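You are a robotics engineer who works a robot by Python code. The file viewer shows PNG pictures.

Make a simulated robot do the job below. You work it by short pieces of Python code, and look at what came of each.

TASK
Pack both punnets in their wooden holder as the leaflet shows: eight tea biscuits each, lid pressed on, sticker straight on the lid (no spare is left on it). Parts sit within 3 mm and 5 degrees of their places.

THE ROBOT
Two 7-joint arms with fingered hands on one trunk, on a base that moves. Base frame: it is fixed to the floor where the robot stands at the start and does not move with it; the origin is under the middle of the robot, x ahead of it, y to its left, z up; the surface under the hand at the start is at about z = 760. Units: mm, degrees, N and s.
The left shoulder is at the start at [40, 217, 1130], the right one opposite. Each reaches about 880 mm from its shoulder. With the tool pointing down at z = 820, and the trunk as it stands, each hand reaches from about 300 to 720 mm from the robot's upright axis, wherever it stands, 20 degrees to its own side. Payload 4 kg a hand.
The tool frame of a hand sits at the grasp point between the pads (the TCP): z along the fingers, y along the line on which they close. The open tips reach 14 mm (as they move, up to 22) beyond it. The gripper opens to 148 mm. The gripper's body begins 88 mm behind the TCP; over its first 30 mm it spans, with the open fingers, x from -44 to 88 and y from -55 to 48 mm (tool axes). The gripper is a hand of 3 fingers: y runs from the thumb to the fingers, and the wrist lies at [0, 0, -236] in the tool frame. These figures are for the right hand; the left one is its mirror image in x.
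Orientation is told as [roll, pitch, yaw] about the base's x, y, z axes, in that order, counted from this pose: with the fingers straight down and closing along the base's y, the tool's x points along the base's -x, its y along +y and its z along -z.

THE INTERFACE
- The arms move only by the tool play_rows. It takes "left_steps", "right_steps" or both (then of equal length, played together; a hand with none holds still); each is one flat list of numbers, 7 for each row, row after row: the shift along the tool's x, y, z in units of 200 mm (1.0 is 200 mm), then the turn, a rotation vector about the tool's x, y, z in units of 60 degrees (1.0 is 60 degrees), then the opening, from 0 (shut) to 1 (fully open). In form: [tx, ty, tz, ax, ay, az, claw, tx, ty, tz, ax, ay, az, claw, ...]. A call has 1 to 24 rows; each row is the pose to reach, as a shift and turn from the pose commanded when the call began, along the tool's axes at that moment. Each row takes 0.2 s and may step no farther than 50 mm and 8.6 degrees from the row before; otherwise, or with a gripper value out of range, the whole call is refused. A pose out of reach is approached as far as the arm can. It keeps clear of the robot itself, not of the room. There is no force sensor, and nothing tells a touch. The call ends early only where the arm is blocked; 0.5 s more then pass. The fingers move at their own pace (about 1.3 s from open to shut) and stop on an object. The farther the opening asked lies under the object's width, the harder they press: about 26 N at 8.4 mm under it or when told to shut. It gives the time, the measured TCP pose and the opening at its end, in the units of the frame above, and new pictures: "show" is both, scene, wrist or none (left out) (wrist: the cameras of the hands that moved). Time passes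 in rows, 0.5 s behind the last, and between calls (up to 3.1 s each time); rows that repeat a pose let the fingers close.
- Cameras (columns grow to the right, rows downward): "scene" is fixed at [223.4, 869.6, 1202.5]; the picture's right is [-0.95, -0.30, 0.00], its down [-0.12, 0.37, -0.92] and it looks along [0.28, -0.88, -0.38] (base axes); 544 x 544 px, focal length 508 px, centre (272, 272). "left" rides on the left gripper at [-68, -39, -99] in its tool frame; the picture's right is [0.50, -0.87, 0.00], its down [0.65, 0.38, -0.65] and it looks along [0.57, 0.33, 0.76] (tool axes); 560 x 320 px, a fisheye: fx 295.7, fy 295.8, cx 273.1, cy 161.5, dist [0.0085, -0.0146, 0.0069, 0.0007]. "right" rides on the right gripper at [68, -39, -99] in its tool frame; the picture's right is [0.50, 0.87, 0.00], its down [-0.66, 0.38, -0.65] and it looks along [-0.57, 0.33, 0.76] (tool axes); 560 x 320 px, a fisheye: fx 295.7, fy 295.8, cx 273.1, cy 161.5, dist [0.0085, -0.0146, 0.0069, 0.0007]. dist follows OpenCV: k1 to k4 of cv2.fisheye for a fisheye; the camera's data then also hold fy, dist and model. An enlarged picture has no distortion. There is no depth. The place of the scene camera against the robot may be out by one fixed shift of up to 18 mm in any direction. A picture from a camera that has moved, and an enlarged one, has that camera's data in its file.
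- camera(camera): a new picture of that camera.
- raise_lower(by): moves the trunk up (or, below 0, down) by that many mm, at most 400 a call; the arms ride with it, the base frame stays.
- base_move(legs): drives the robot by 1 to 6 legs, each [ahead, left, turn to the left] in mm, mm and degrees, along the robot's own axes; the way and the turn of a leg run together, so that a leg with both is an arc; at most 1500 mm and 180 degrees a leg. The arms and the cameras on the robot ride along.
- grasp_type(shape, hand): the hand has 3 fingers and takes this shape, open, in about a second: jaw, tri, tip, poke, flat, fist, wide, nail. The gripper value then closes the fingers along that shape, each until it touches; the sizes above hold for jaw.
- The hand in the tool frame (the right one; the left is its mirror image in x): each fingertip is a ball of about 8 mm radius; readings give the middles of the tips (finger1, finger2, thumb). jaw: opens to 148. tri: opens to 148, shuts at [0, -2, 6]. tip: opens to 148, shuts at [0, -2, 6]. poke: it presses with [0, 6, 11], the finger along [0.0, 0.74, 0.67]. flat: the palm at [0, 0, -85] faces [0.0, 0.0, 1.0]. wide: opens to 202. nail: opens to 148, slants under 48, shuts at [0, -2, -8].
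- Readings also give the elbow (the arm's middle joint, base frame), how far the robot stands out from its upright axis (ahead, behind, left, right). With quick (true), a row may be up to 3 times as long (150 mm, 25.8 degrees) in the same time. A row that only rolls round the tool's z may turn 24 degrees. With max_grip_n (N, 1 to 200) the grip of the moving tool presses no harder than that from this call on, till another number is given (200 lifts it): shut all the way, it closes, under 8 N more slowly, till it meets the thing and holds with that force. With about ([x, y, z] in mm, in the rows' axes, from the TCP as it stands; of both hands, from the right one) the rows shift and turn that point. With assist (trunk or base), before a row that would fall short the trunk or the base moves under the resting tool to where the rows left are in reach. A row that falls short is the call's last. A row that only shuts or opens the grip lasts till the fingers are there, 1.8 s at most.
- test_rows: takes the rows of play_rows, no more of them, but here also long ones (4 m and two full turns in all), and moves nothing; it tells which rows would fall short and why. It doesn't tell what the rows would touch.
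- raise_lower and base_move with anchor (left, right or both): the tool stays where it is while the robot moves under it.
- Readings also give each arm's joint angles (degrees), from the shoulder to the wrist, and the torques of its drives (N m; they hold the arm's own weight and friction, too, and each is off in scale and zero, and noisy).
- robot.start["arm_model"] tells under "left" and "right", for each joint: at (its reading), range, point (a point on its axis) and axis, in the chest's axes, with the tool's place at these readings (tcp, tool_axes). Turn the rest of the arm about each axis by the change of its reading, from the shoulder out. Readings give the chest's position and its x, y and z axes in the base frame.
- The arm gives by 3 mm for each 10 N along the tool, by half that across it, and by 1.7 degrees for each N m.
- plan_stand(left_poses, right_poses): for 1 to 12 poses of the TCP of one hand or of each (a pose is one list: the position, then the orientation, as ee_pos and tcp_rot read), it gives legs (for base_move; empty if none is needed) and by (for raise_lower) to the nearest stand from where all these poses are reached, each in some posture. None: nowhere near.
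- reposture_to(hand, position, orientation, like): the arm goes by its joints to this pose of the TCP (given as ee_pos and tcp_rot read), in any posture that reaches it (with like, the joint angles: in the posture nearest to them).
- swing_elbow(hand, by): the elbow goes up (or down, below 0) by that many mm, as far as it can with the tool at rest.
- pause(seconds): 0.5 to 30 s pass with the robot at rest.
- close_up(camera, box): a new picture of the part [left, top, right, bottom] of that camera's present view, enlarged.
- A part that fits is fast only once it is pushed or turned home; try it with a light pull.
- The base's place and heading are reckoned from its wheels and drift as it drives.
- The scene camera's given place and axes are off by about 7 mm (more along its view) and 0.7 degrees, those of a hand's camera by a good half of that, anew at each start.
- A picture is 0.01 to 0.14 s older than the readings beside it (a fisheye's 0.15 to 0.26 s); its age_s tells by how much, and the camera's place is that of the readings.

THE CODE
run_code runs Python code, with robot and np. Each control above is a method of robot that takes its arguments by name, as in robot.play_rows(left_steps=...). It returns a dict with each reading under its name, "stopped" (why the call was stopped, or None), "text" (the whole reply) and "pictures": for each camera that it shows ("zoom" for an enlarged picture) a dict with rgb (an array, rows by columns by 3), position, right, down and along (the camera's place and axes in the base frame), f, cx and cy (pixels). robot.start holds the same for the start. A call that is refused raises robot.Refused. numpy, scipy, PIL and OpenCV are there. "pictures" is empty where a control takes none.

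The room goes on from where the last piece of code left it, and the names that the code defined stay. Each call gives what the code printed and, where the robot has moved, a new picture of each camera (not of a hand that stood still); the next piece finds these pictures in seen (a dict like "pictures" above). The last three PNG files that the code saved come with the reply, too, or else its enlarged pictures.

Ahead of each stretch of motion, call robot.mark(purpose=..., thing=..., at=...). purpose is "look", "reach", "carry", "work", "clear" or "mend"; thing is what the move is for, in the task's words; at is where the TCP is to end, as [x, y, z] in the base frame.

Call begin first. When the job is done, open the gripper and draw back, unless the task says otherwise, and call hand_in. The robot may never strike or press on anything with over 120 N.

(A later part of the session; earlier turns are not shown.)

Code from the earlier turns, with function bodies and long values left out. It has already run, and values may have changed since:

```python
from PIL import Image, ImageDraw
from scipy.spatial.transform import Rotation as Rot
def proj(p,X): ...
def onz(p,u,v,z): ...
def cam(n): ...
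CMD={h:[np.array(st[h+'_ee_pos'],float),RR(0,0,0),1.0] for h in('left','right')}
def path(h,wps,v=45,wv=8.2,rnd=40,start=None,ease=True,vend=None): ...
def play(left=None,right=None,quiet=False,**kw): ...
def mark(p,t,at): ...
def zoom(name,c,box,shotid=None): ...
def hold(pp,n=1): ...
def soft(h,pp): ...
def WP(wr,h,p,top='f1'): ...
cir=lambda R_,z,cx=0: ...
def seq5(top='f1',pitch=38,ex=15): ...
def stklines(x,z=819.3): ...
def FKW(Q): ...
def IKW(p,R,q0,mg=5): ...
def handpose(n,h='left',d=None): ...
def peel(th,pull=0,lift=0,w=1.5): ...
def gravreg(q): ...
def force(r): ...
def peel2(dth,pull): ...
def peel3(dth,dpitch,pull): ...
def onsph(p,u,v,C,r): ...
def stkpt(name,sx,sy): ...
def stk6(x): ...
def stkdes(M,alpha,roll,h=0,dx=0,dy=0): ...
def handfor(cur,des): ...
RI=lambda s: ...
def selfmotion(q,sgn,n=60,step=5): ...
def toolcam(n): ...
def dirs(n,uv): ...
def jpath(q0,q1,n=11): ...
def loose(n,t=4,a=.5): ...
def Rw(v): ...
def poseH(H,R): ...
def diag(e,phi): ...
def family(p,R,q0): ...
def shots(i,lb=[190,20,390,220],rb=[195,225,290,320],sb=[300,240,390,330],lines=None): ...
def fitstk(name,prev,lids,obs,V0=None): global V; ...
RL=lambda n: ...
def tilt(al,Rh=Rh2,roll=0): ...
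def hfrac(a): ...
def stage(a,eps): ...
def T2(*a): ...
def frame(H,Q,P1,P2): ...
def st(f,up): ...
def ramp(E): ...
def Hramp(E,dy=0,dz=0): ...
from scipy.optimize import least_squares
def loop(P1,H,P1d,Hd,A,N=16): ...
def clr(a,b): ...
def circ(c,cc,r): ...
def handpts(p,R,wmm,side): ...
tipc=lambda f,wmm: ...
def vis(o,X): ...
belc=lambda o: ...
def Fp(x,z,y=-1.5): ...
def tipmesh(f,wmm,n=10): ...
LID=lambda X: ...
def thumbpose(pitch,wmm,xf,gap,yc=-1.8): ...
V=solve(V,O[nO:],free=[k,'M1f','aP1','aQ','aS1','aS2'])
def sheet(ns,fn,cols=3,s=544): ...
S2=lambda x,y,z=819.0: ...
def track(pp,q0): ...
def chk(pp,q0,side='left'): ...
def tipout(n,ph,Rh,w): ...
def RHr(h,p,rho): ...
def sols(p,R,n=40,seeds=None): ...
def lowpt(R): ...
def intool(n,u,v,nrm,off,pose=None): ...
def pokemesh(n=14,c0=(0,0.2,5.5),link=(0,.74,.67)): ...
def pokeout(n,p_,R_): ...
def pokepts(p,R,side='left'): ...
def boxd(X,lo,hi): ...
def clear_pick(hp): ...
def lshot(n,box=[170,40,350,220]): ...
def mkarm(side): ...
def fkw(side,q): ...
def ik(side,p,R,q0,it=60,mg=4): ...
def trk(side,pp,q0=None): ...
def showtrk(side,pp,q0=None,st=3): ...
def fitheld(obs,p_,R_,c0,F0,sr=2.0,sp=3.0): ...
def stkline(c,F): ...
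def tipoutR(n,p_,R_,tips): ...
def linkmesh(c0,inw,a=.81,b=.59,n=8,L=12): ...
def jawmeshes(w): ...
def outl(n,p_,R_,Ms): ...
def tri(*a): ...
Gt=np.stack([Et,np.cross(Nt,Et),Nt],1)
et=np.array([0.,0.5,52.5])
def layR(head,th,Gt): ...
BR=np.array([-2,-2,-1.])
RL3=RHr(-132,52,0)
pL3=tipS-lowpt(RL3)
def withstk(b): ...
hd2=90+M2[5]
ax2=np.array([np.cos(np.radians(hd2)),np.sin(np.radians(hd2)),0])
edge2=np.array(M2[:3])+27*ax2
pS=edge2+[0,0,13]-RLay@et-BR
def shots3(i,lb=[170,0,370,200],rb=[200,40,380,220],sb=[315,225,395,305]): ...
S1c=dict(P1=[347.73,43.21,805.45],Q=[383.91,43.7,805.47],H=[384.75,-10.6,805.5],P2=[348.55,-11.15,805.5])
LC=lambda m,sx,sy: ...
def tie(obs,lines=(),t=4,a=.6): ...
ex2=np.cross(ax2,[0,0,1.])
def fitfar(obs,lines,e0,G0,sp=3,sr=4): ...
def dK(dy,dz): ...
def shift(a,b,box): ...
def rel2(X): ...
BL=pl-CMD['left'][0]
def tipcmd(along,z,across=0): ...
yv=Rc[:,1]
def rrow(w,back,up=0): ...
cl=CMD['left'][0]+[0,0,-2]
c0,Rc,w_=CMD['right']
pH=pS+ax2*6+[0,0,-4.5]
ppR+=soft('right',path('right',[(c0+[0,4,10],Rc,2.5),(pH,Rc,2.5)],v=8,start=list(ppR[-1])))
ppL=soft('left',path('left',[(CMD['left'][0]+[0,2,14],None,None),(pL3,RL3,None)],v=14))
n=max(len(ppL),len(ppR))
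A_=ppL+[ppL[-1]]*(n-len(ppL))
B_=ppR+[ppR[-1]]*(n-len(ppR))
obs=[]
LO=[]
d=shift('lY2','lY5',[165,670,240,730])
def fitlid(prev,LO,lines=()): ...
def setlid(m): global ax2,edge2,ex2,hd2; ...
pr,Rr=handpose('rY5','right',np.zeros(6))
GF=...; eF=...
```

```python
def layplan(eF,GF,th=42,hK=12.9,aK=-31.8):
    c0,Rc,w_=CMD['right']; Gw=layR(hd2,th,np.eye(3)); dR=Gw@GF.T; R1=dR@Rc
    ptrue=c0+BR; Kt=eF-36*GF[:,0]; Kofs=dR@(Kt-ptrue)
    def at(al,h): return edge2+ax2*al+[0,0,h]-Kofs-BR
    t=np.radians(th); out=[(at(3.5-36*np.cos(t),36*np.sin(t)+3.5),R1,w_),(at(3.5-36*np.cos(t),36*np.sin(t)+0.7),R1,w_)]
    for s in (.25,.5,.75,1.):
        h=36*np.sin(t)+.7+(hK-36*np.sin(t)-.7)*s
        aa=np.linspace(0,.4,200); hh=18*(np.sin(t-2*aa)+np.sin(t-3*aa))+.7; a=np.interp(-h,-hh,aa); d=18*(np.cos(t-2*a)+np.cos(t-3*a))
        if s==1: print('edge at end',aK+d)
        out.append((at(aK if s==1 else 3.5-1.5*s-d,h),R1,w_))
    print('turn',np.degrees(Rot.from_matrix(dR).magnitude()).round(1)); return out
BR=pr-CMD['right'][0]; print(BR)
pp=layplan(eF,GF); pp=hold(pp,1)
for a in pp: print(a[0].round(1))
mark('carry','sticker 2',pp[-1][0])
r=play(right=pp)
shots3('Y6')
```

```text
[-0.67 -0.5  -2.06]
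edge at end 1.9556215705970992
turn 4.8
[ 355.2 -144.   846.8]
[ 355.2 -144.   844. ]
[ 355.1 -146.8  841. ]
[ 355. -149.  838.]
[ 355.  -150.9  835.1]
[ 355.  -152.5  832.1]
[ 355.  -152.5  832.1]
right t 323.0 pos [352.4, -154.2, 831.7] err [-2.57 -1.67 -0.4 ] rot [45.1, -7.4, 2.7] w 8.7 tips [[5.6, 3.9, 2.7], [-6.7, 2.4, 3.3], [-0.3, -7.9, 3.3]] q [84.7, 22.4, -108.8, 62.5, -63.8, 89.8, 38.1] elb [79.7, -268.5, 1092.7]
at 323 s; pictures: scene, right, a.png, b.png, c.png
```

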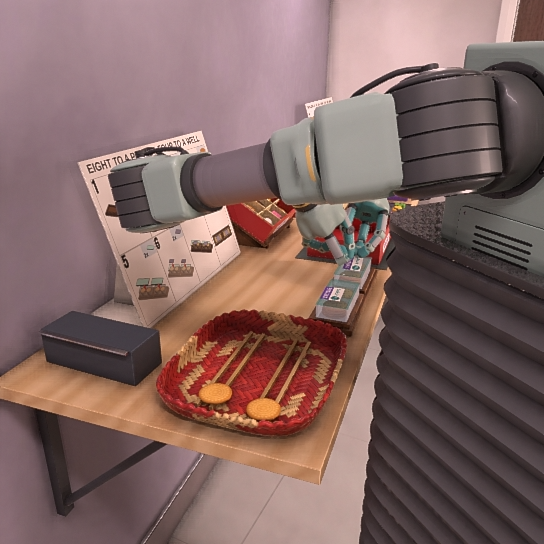

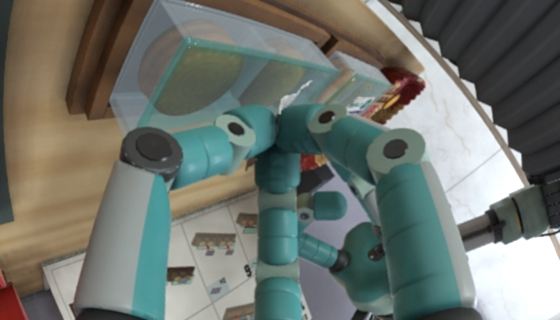

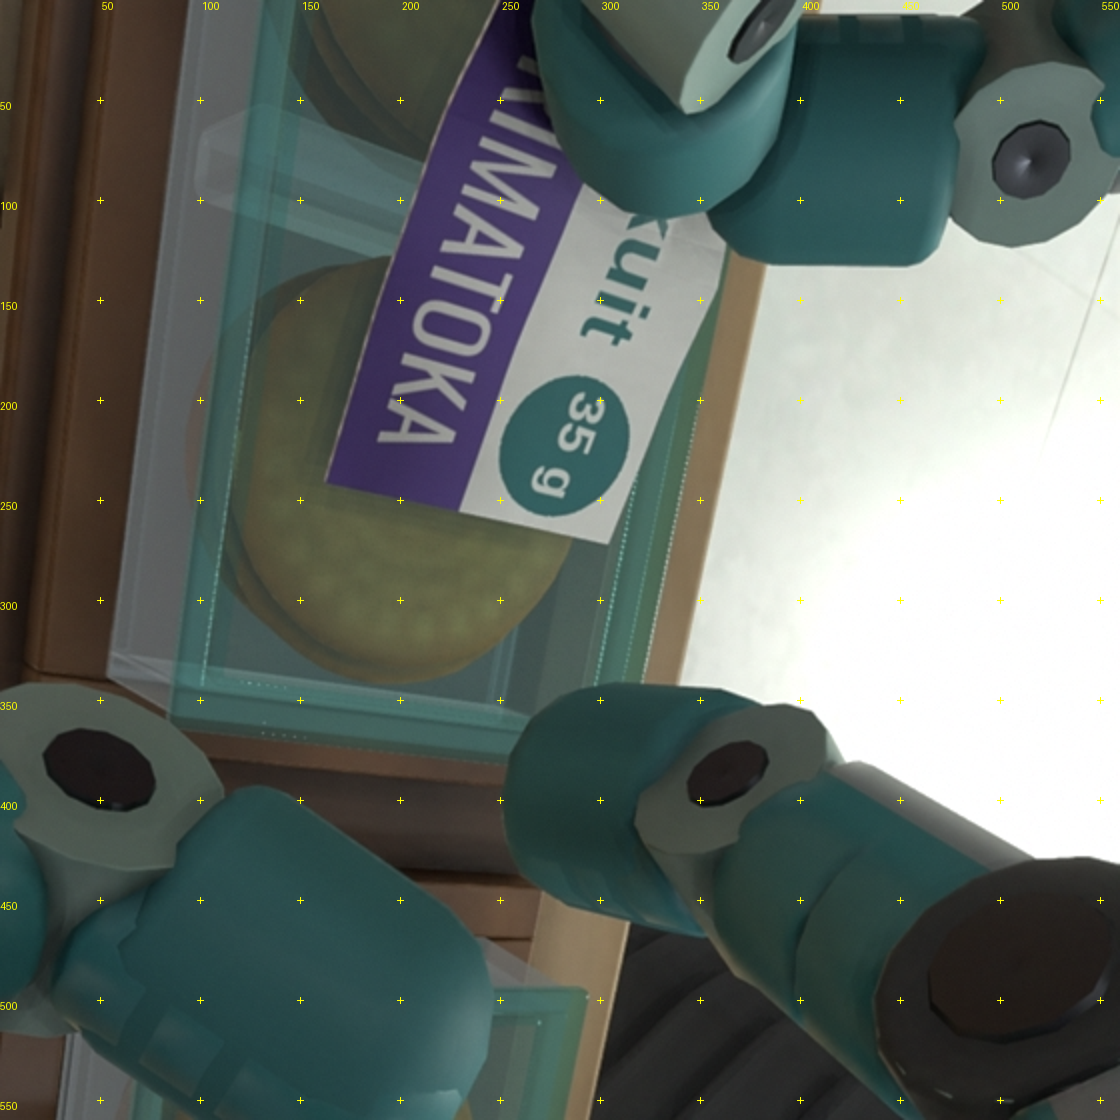

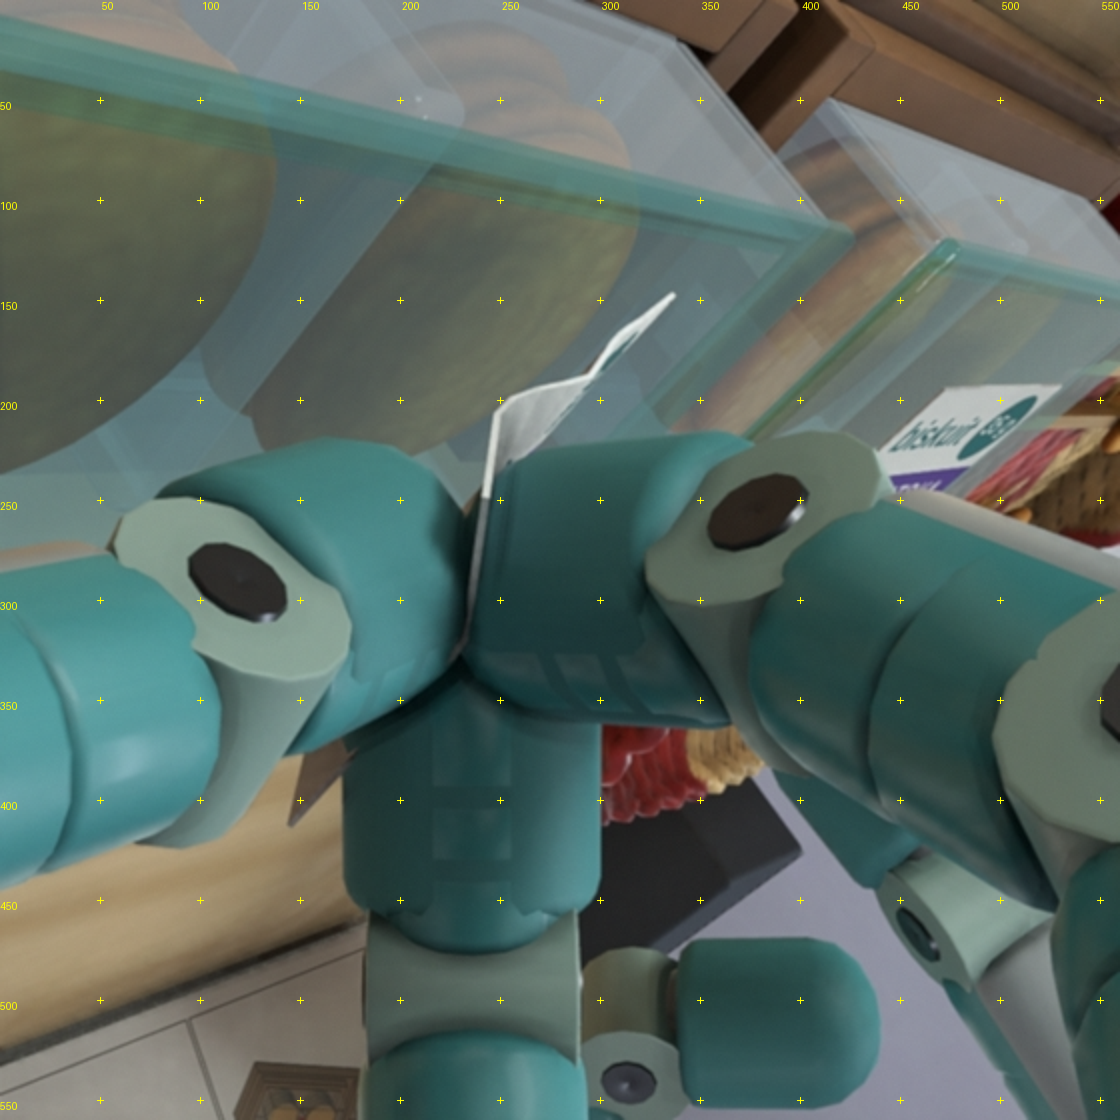

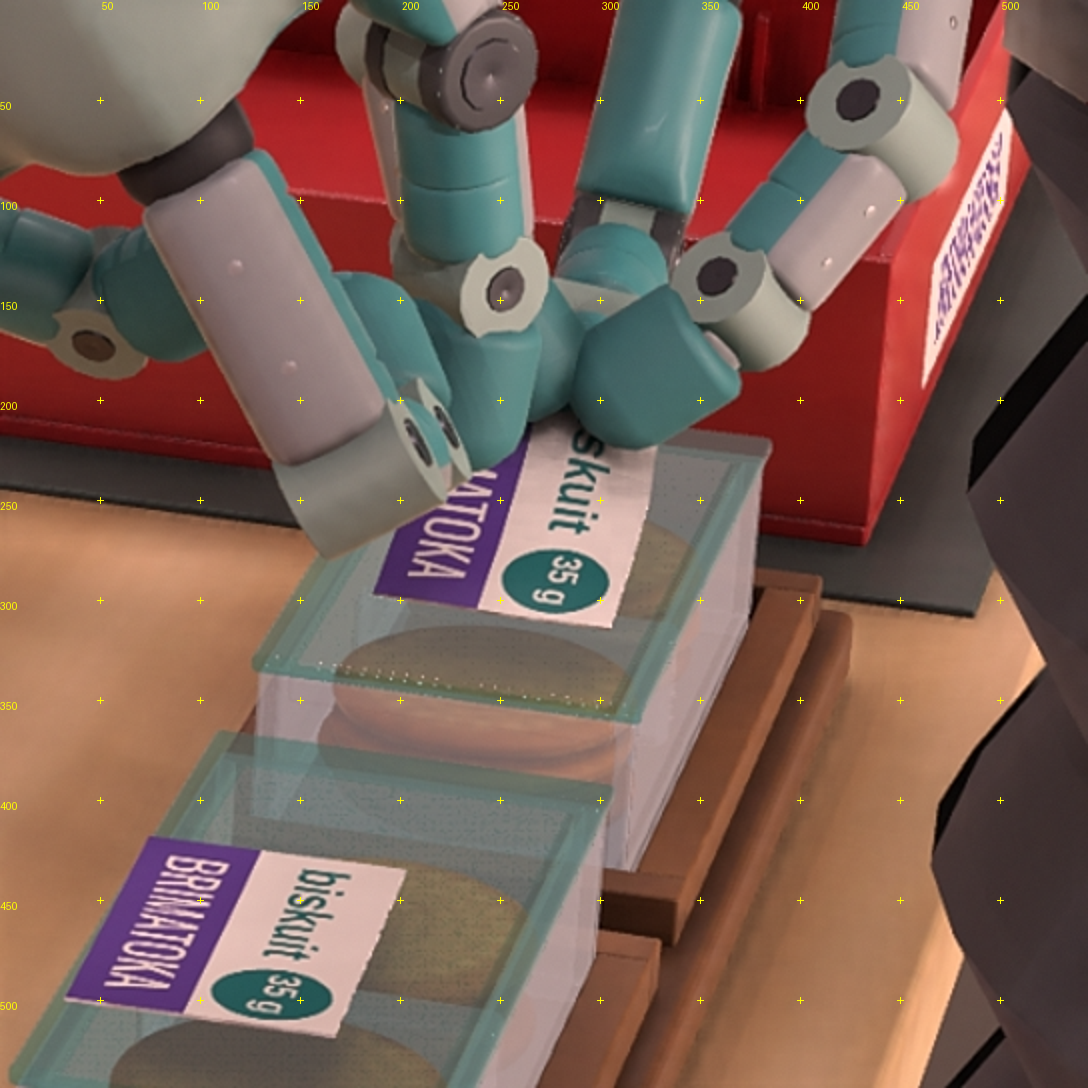

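```python
zoom('lY6b','left',[150,200,270,320]); obs=[]
for k,(u,v) in dict(H=(383,364),P2=(830,293),P1=(748,841),Q=(326,972)).items():
    d=shift('lY1b','lY6b',[u-50,v-50,u+50,v+50]); obs.append(('lY6b',S1c[k],u+d[0],v+d[1]))
tie(obs+[('lY6',LC('M2b',1,1),179,727,1.5),('lY6',LC('M1f',-1,-1),588,990,1.5)],[('lY6',LC('M2b',-1,1),LC('M2b',-1,-1),692,440),('lY6',LC('M2b',-1,1),LC('M2b',-1,-1),641,682),('lY6',LC('M2b',1,1),LC('M2b',-1,1),503,765)])
for nm,a,b in [('purple',(326,481),(373,594)),('white',(608,544),(611,628)),('bound',(459,511),(477,609))]:
    X,e=T2(('lY6',*a),('sY6',*b)); print(nm,rel2(X),e,'| left only',rel2(onz(cam('lY6'),a[0]/2,a[1]/2,805.5)),'| scene only',rel2(onz(cam('sY6'),b[0]/2,b[1]/2,805.5)))
pl,Rl=handpose('lY6'); print('left tip',pl+lowpt(Rl),pl-CMD['left'][0])
Image.new('RGB',(8,8)).save('a.png')
```

```text
n_tl323.0 [ 0.66  1.98  2.23 -0.29  0.2   0.21] [-0.5 -0.6 -0.2 -2.1  0.6 -0.3 -0.2  1.  -0.1  0.9  0.3  2.7  0.2 -0.7 -0.2]
purple [16.92  4.17  1.19] [0.1, 0.1] | left only [16.84  4.18  0.75] | scene only [17.05  2.99  0.75]
white [-19.06   4.07   0.84] [0.2, 0.2] | left only [-18.95   4.12   0.75] | scene only [-19.12   3.61   0.75]
bound [1.11 4.15 1.02] [0.1, 0.1] | left only [1.11 4.19 0.75] | scene only [1.14 3.32 0.75]
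left tip [357.53 -86.57 836.7 ] [-2.4   1.71 -1.25]
at 323 s; pictures: a.png
```

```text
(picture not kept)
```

```python
BL=pl-CMD['left'][0]; lo_=lowpt(Rl)
c0,Rc,w_=CMD['right']; c1=c0+ex2*1.2-ax2*2.2
ppL=soft('left',path('left',[(tipcmd(-2.5,816),None,None)],v=14))
mark('work','sticker 2',ppL[-1][0])
r=play(left=ppL,right=[(c1,Rc,w_)])
shots3('Y7',lb=[170,30,370,230])
```

```text
left t 324.4 pos [361.8, -109.6, 828.9] err [-0.75  0.39 -1.4 ] rot [-37.9, 0.1, -41.9] w 0.0 tips [[-17.0, 9.0, -32.8], [16.1, 9.3, -32.6], [-0.3, -0.3, 5.6]] q [70.0, 31.3, -83.6, 103.2, -112.0, 63.0, -37.9] elb [548.2, 267.5, 1026.4]
right t 324.4 pos [354.6, -155.9, 831.4] err [-1.52 -1.14 -0.7 ] rot [45.0, -7.4, 2.7] w 8.7 tips [[5.6, 3.9, 2.7], [-6.7, 2.4, 3.3], [-0.3, -7.9, 3.3]] q [84.7, 22.2, -108.8, 61.9, -63.8, 90.1, 37.7] elb [83.3, -269.0, 1090.5]
at 324 s; pictures: scene, left, a.png, b.png, c.png
```

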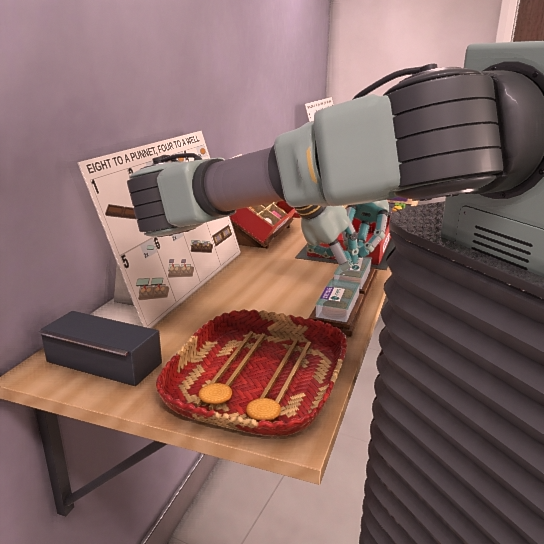

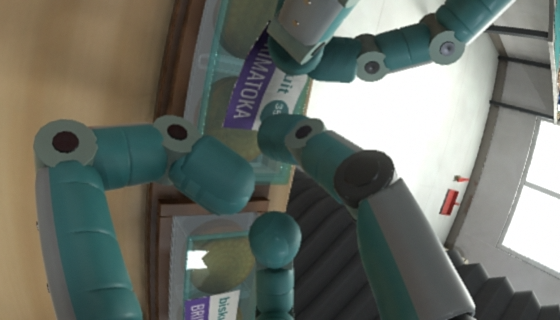

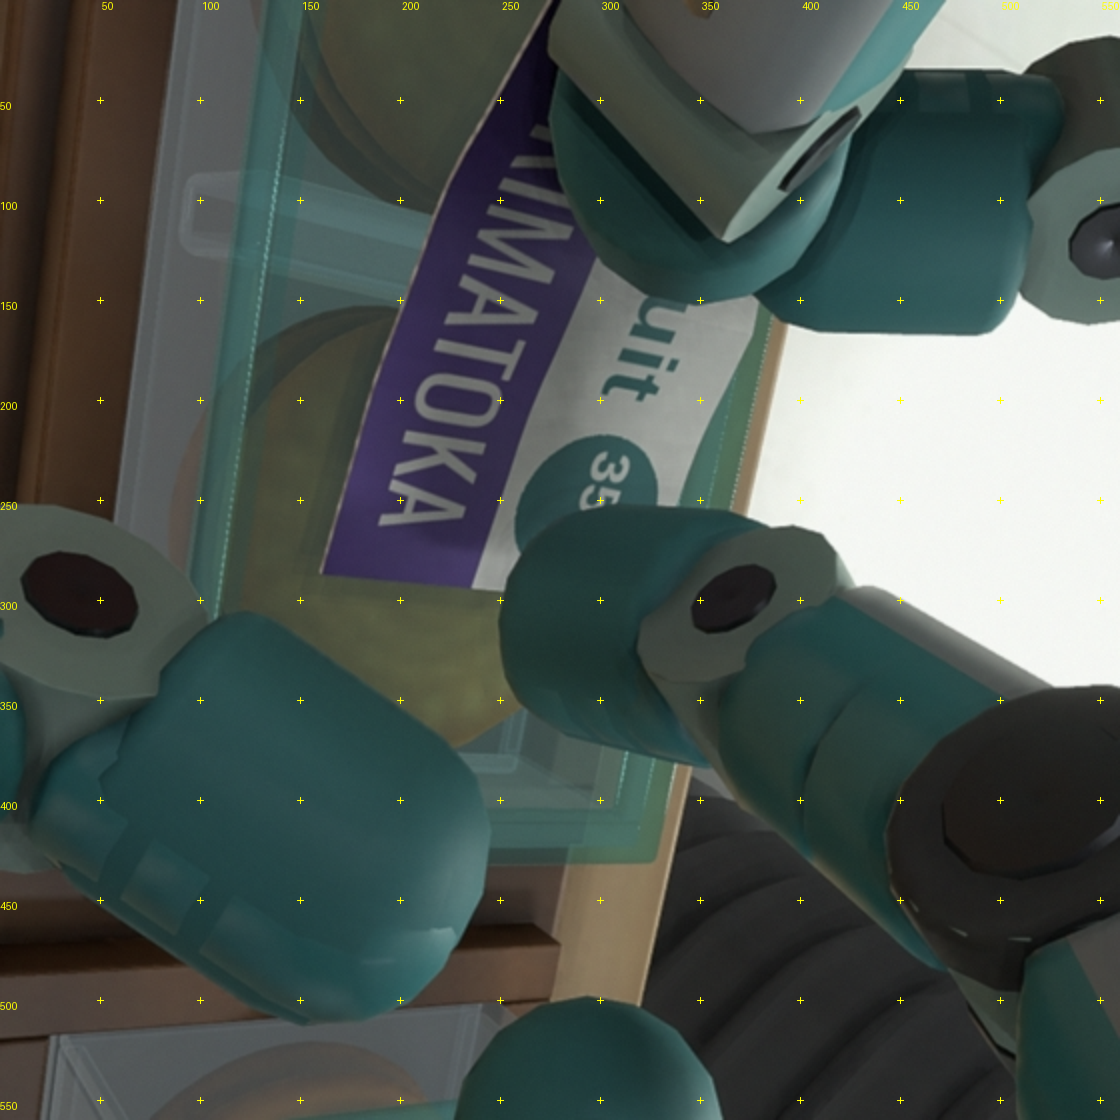

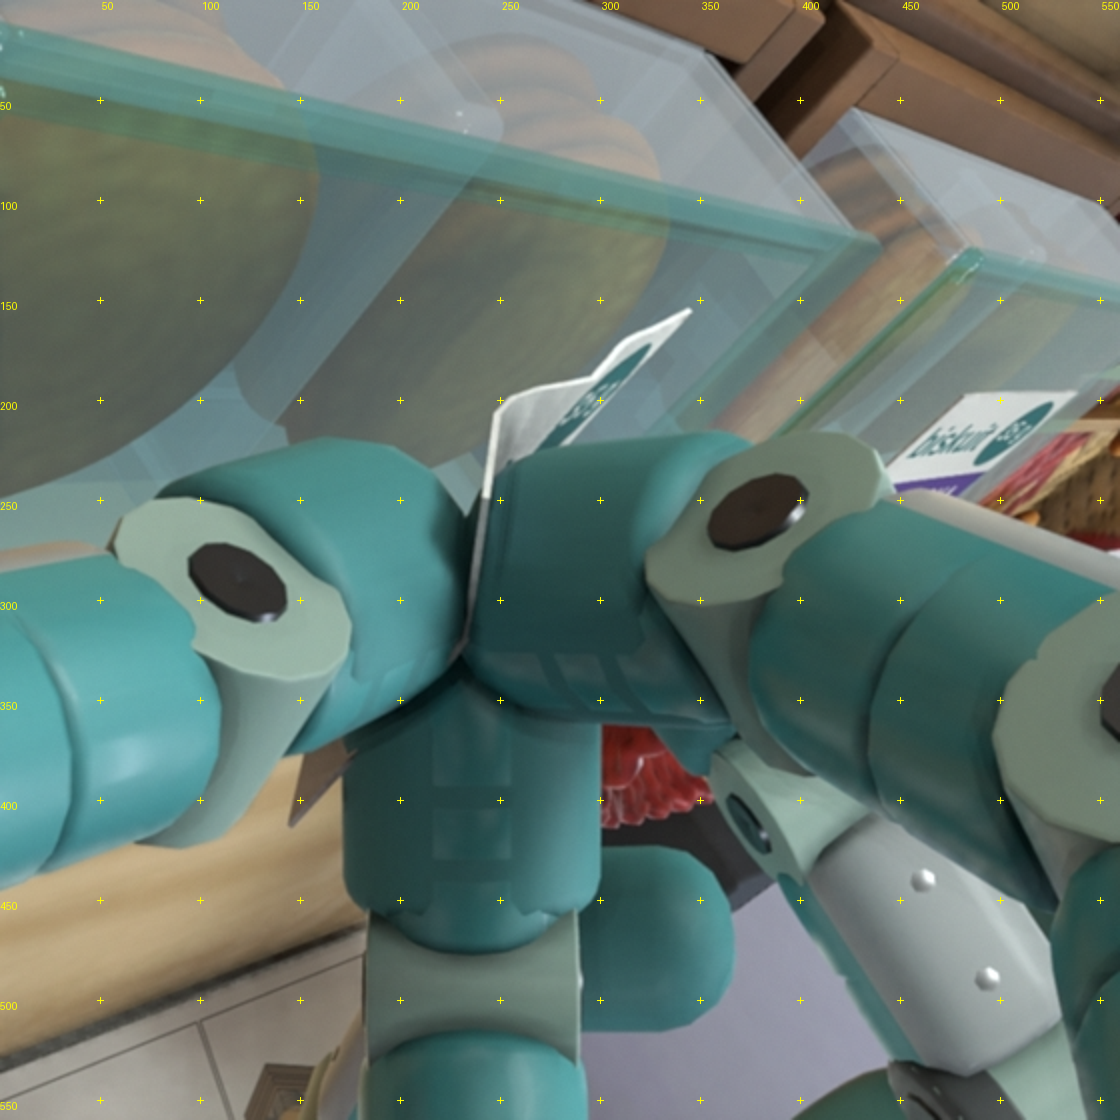

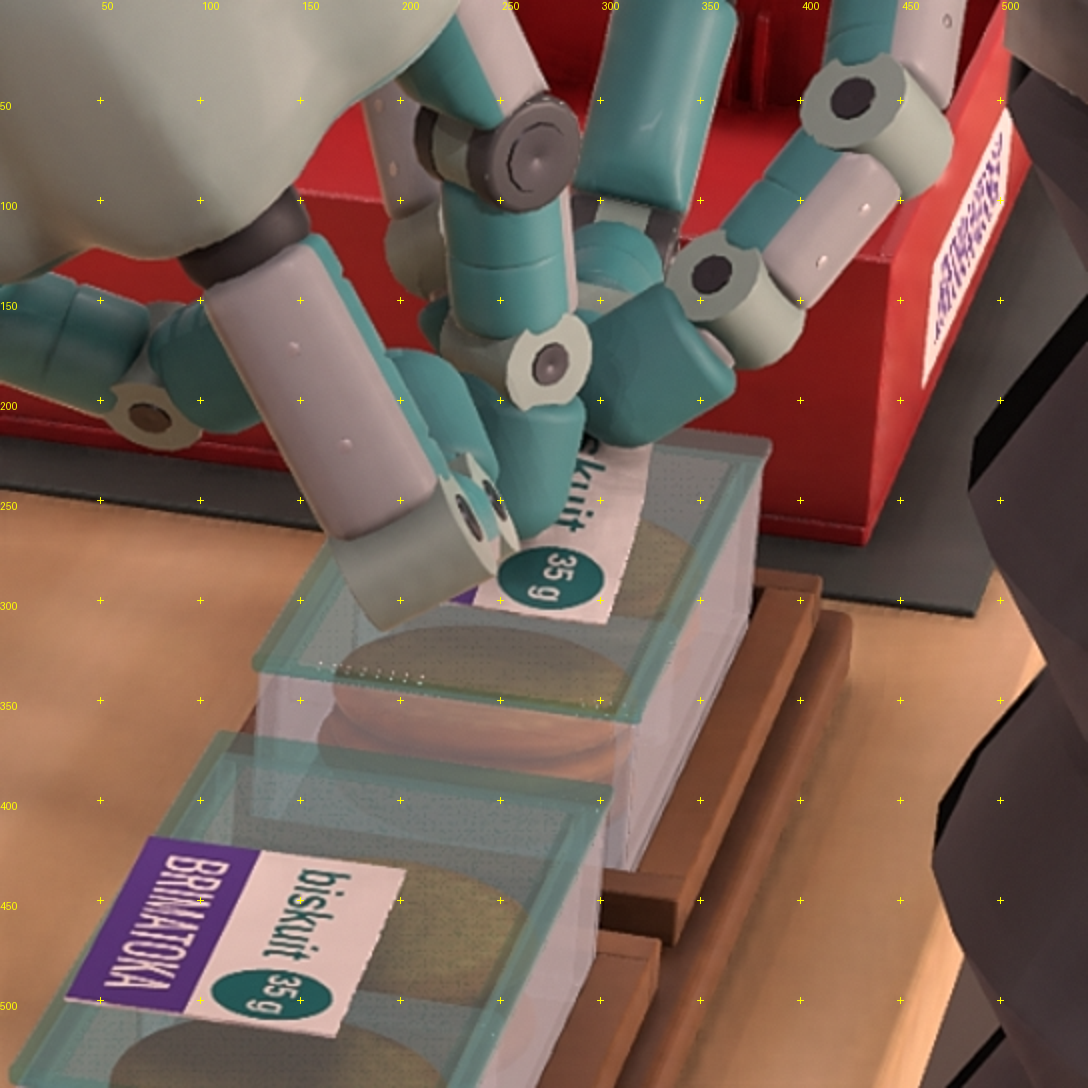

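```python
w1=rel2(onz(cam('sY7'),606/2,623/2,805.5)); b1=rel2(onz(cam('sY7'),473/2,604/2,805.5)); print(w1,b1)
assert abs(w1[0]+17.95)<1 and 0.5<w1[1]<3
ppL=[(tipcmd(a,z),RL3,0.) for a,z in[(-5.5,811.5),(-7.5,808),(-9,805.5),(-9.5,803),(-9.5,800),(-9.5,800)]]
mark('work','sticker 2',ppL[-1][0])
r=play(left=ppL)
shots3('Y8',lb=[170,30,370,230])
```

```text
[-18.06   1.93   0.75] [2.1  1.57 0.75]
left t 325.9 pos [361.8, -117.2, 818.2] err [-0.6  -0.22  3.9 ] rot [-38.2, 0.0, -41.9] w 0.0 tips [[-17.0, 9.0, -32.8], [16.1, 9.3, -32.6], [0.2, -1.2, 6.5]] q [68.9, 30.1, -83.8, 100.7, -111.9, 61.8, -39.3] elb [544.0, 256.7, 1017.6]
at 326 s; pictures: scene, left, a.png, b.png, c.png
```

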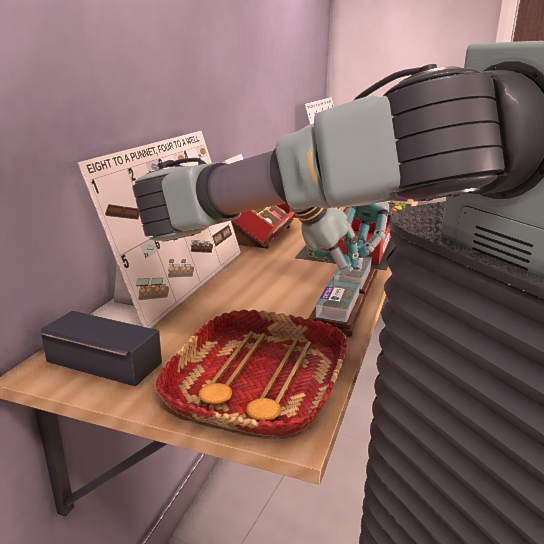

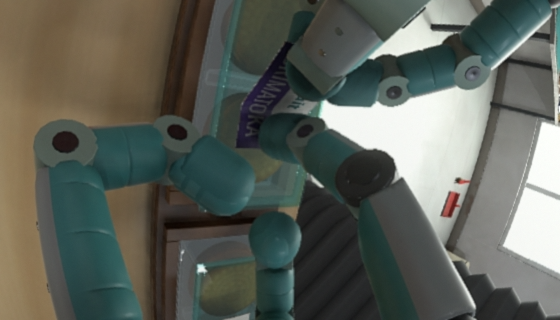

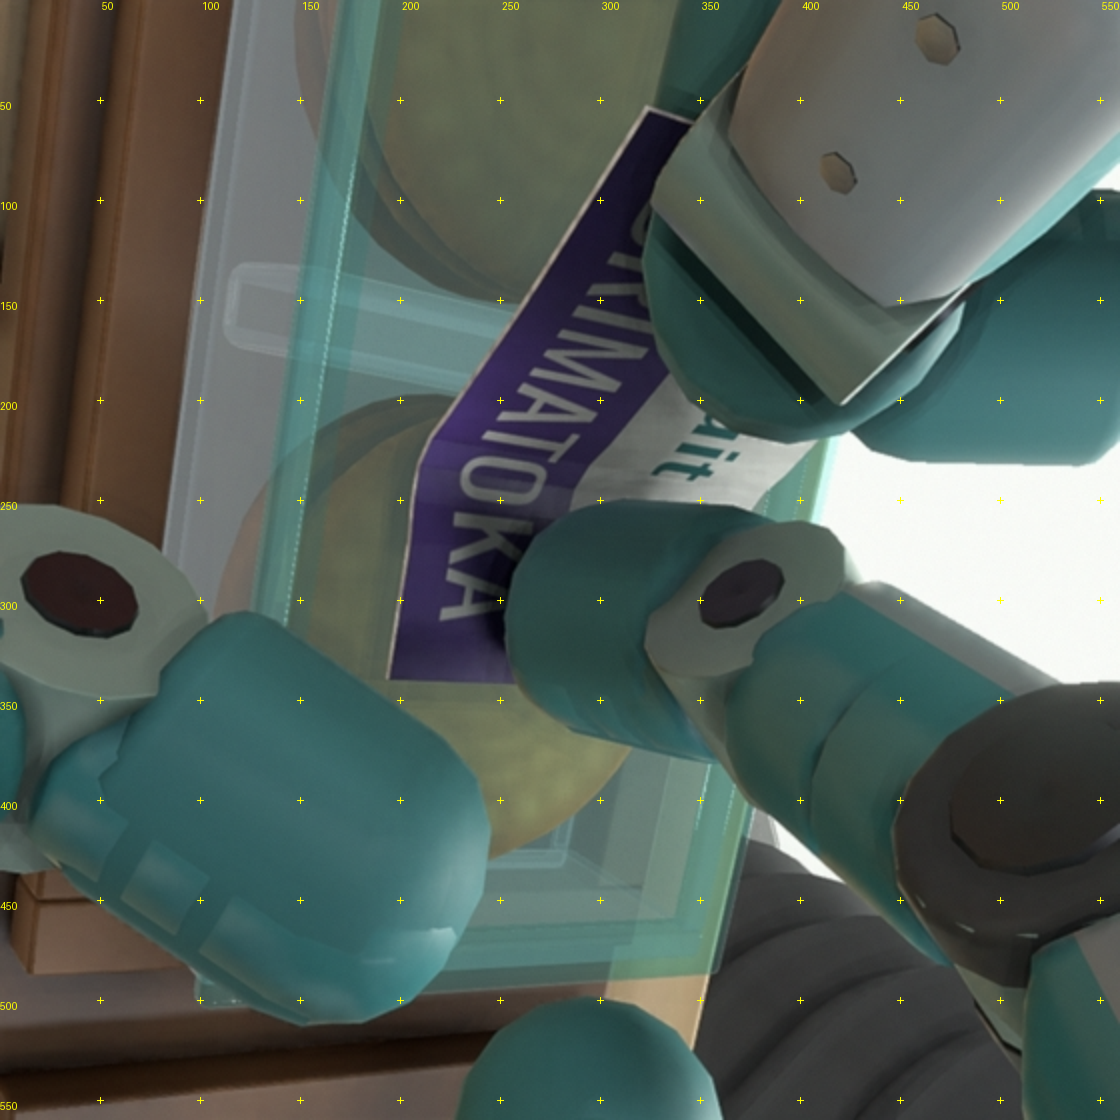

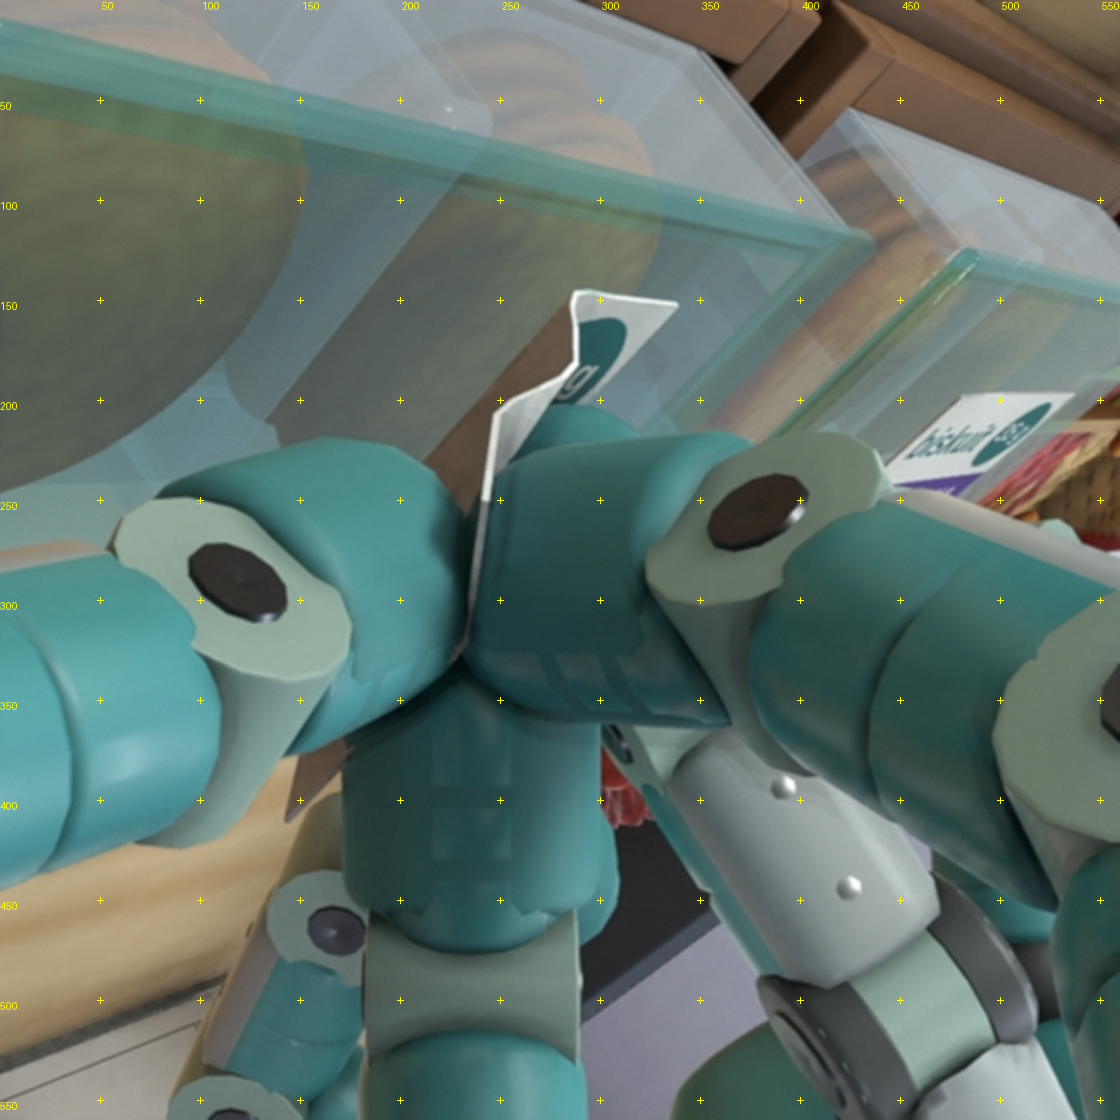

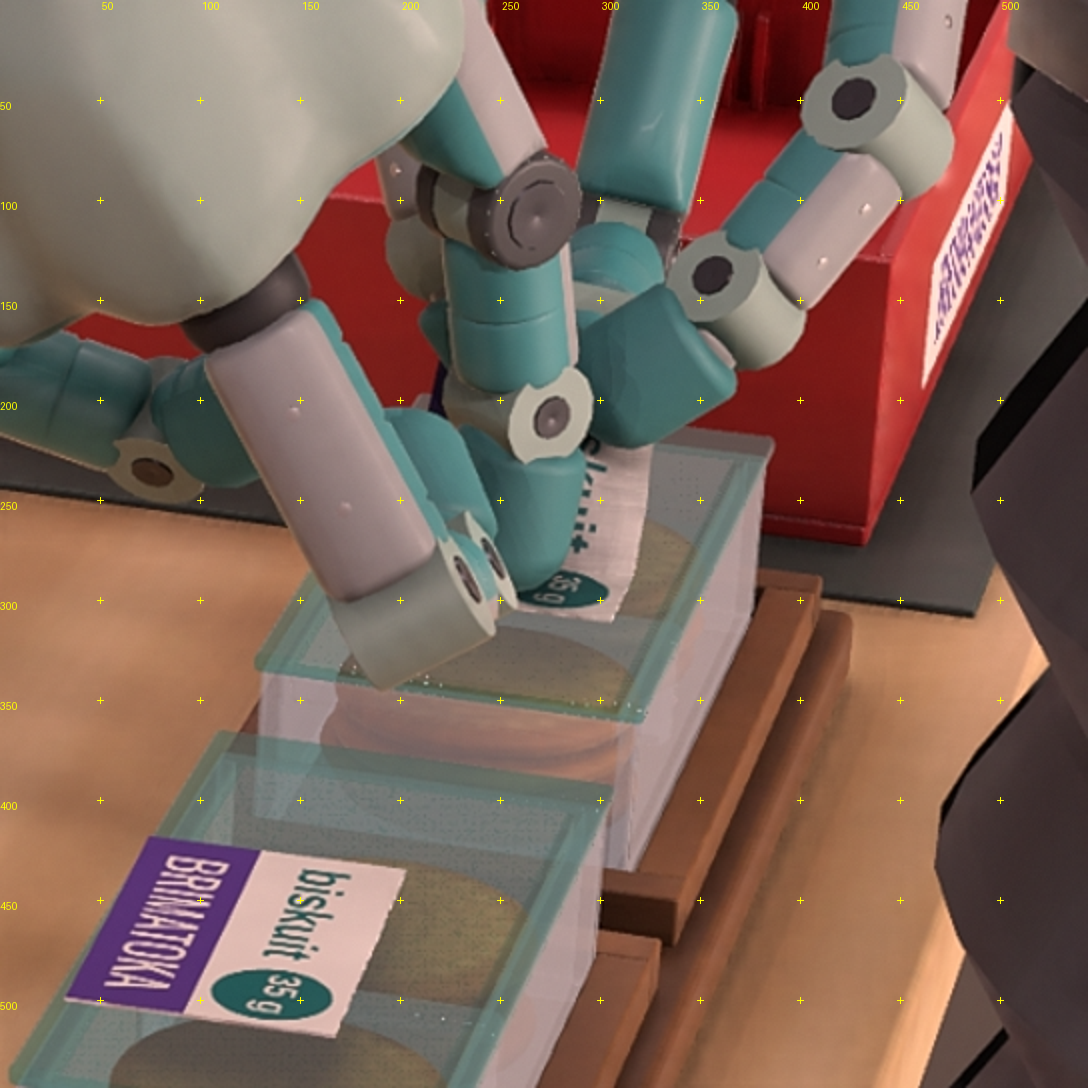

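```python
LO=[]
for (sx,sy),(u,v) in {(1,1):(265,654),(-1,1):(648,707),(-1,-1):(779,438)}.items():
    d=shift('sY1','sY8',[u-24,v-24,u+24,v+24] if sy>0 else [u-40,v-14,u+14,v+30]); q=proj(cam('sY1'),LC('M2',sx,sy))[0]*2; LO.append(('sY8',sx,sy,*(q+d)))
V['M2c']=fitlid('M2',LO); setlid('M2c')
print('scene white',rel2(onz(cam('sY8'),613/2,621/2,805.4)),rel2(onz(cam('sY8'),520/2,611/2,805.4)))
tie([('lY8',LC('M2c',1,1),204,1008,1.5),('lY8',LC('M2c',-1,1),718,974,1.5)],[('lY8',LC('M2c',-1,1),LC('M2c',-1,-1),753,810),('lY8',LC('M2c',-1,1),LC('M2c',-1,-1),836,445)],t=2.5,a=.3)
print('left purple',rel2(onz(cam('lY8'),388/2,680/2,805.4)),rel2(onz(cam('lY8'),417/2,475/2,805.4)),rel2(onz(cam('lY8'),512/2,682/2,805.4)))
```

```text
[ 0.83  0.89 -0.01] [ 0.1 -0.3  0.  -0.  -0.1  0.3]
88.69266062708537 [ 354.9  -112.6   804.75]
scene white [-18.57   0.97   0.65] [-4.75  2.01  0.65]
n_tl325.9 [ 1.53  2.11  3.05 -0.1   0.01  0.11] [ 0.3 -0.2 -0.7  0.3 -0.1 -0.1]
left purple [16.69  1.65  0.65] [ 17.2  -15.84   0.65] [4.32 1.02 0.65]
at 326 s; pictures: none, as the robot has not moved
```

```python
c0,Rc,w_=CMD['right']; yv=Rc[:,1]; zv=Rc[:,2]
ppR=[(c0+yv*a+zv*b,Rc,w/148) for w,a,b in[(12,0.5,0),(19,2.5,.2),(25,5,.4),(29,7.5,.8),(29,8,.8),(29,8,.8),(29,8,.8)]]
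print(round(clr(pokepts(CMD['left'][0]+BL+[0,0,4],RL3),handpts(ppR[-1][0]+BR,Rc,29,'right'))))
mark('clear','sticker 2',ppR[-1][0])
r=play(right=ppR,max_grip_n=1)
shots3('Y9',lb=[170,0,370,200])
```

```text
3
right t 328.0 pos [353.7, -151.7, 836.3] err [-1.46 -3.13 -0.84] rot [45.0, -7.4, 2.7] w 29.1 tips [[19.8, 11.4, 6.0], [-19.8, 10.6, 5.3], [0.5, -24.3, 6.1]] q [85.1, 22.6, -108.5, 63.8, -63.7, 89.1, 39.4] elb [77.9, -269.0, 1096.6]
at 328 s; pictures: scene, right, a.png, b.png, c.png
```

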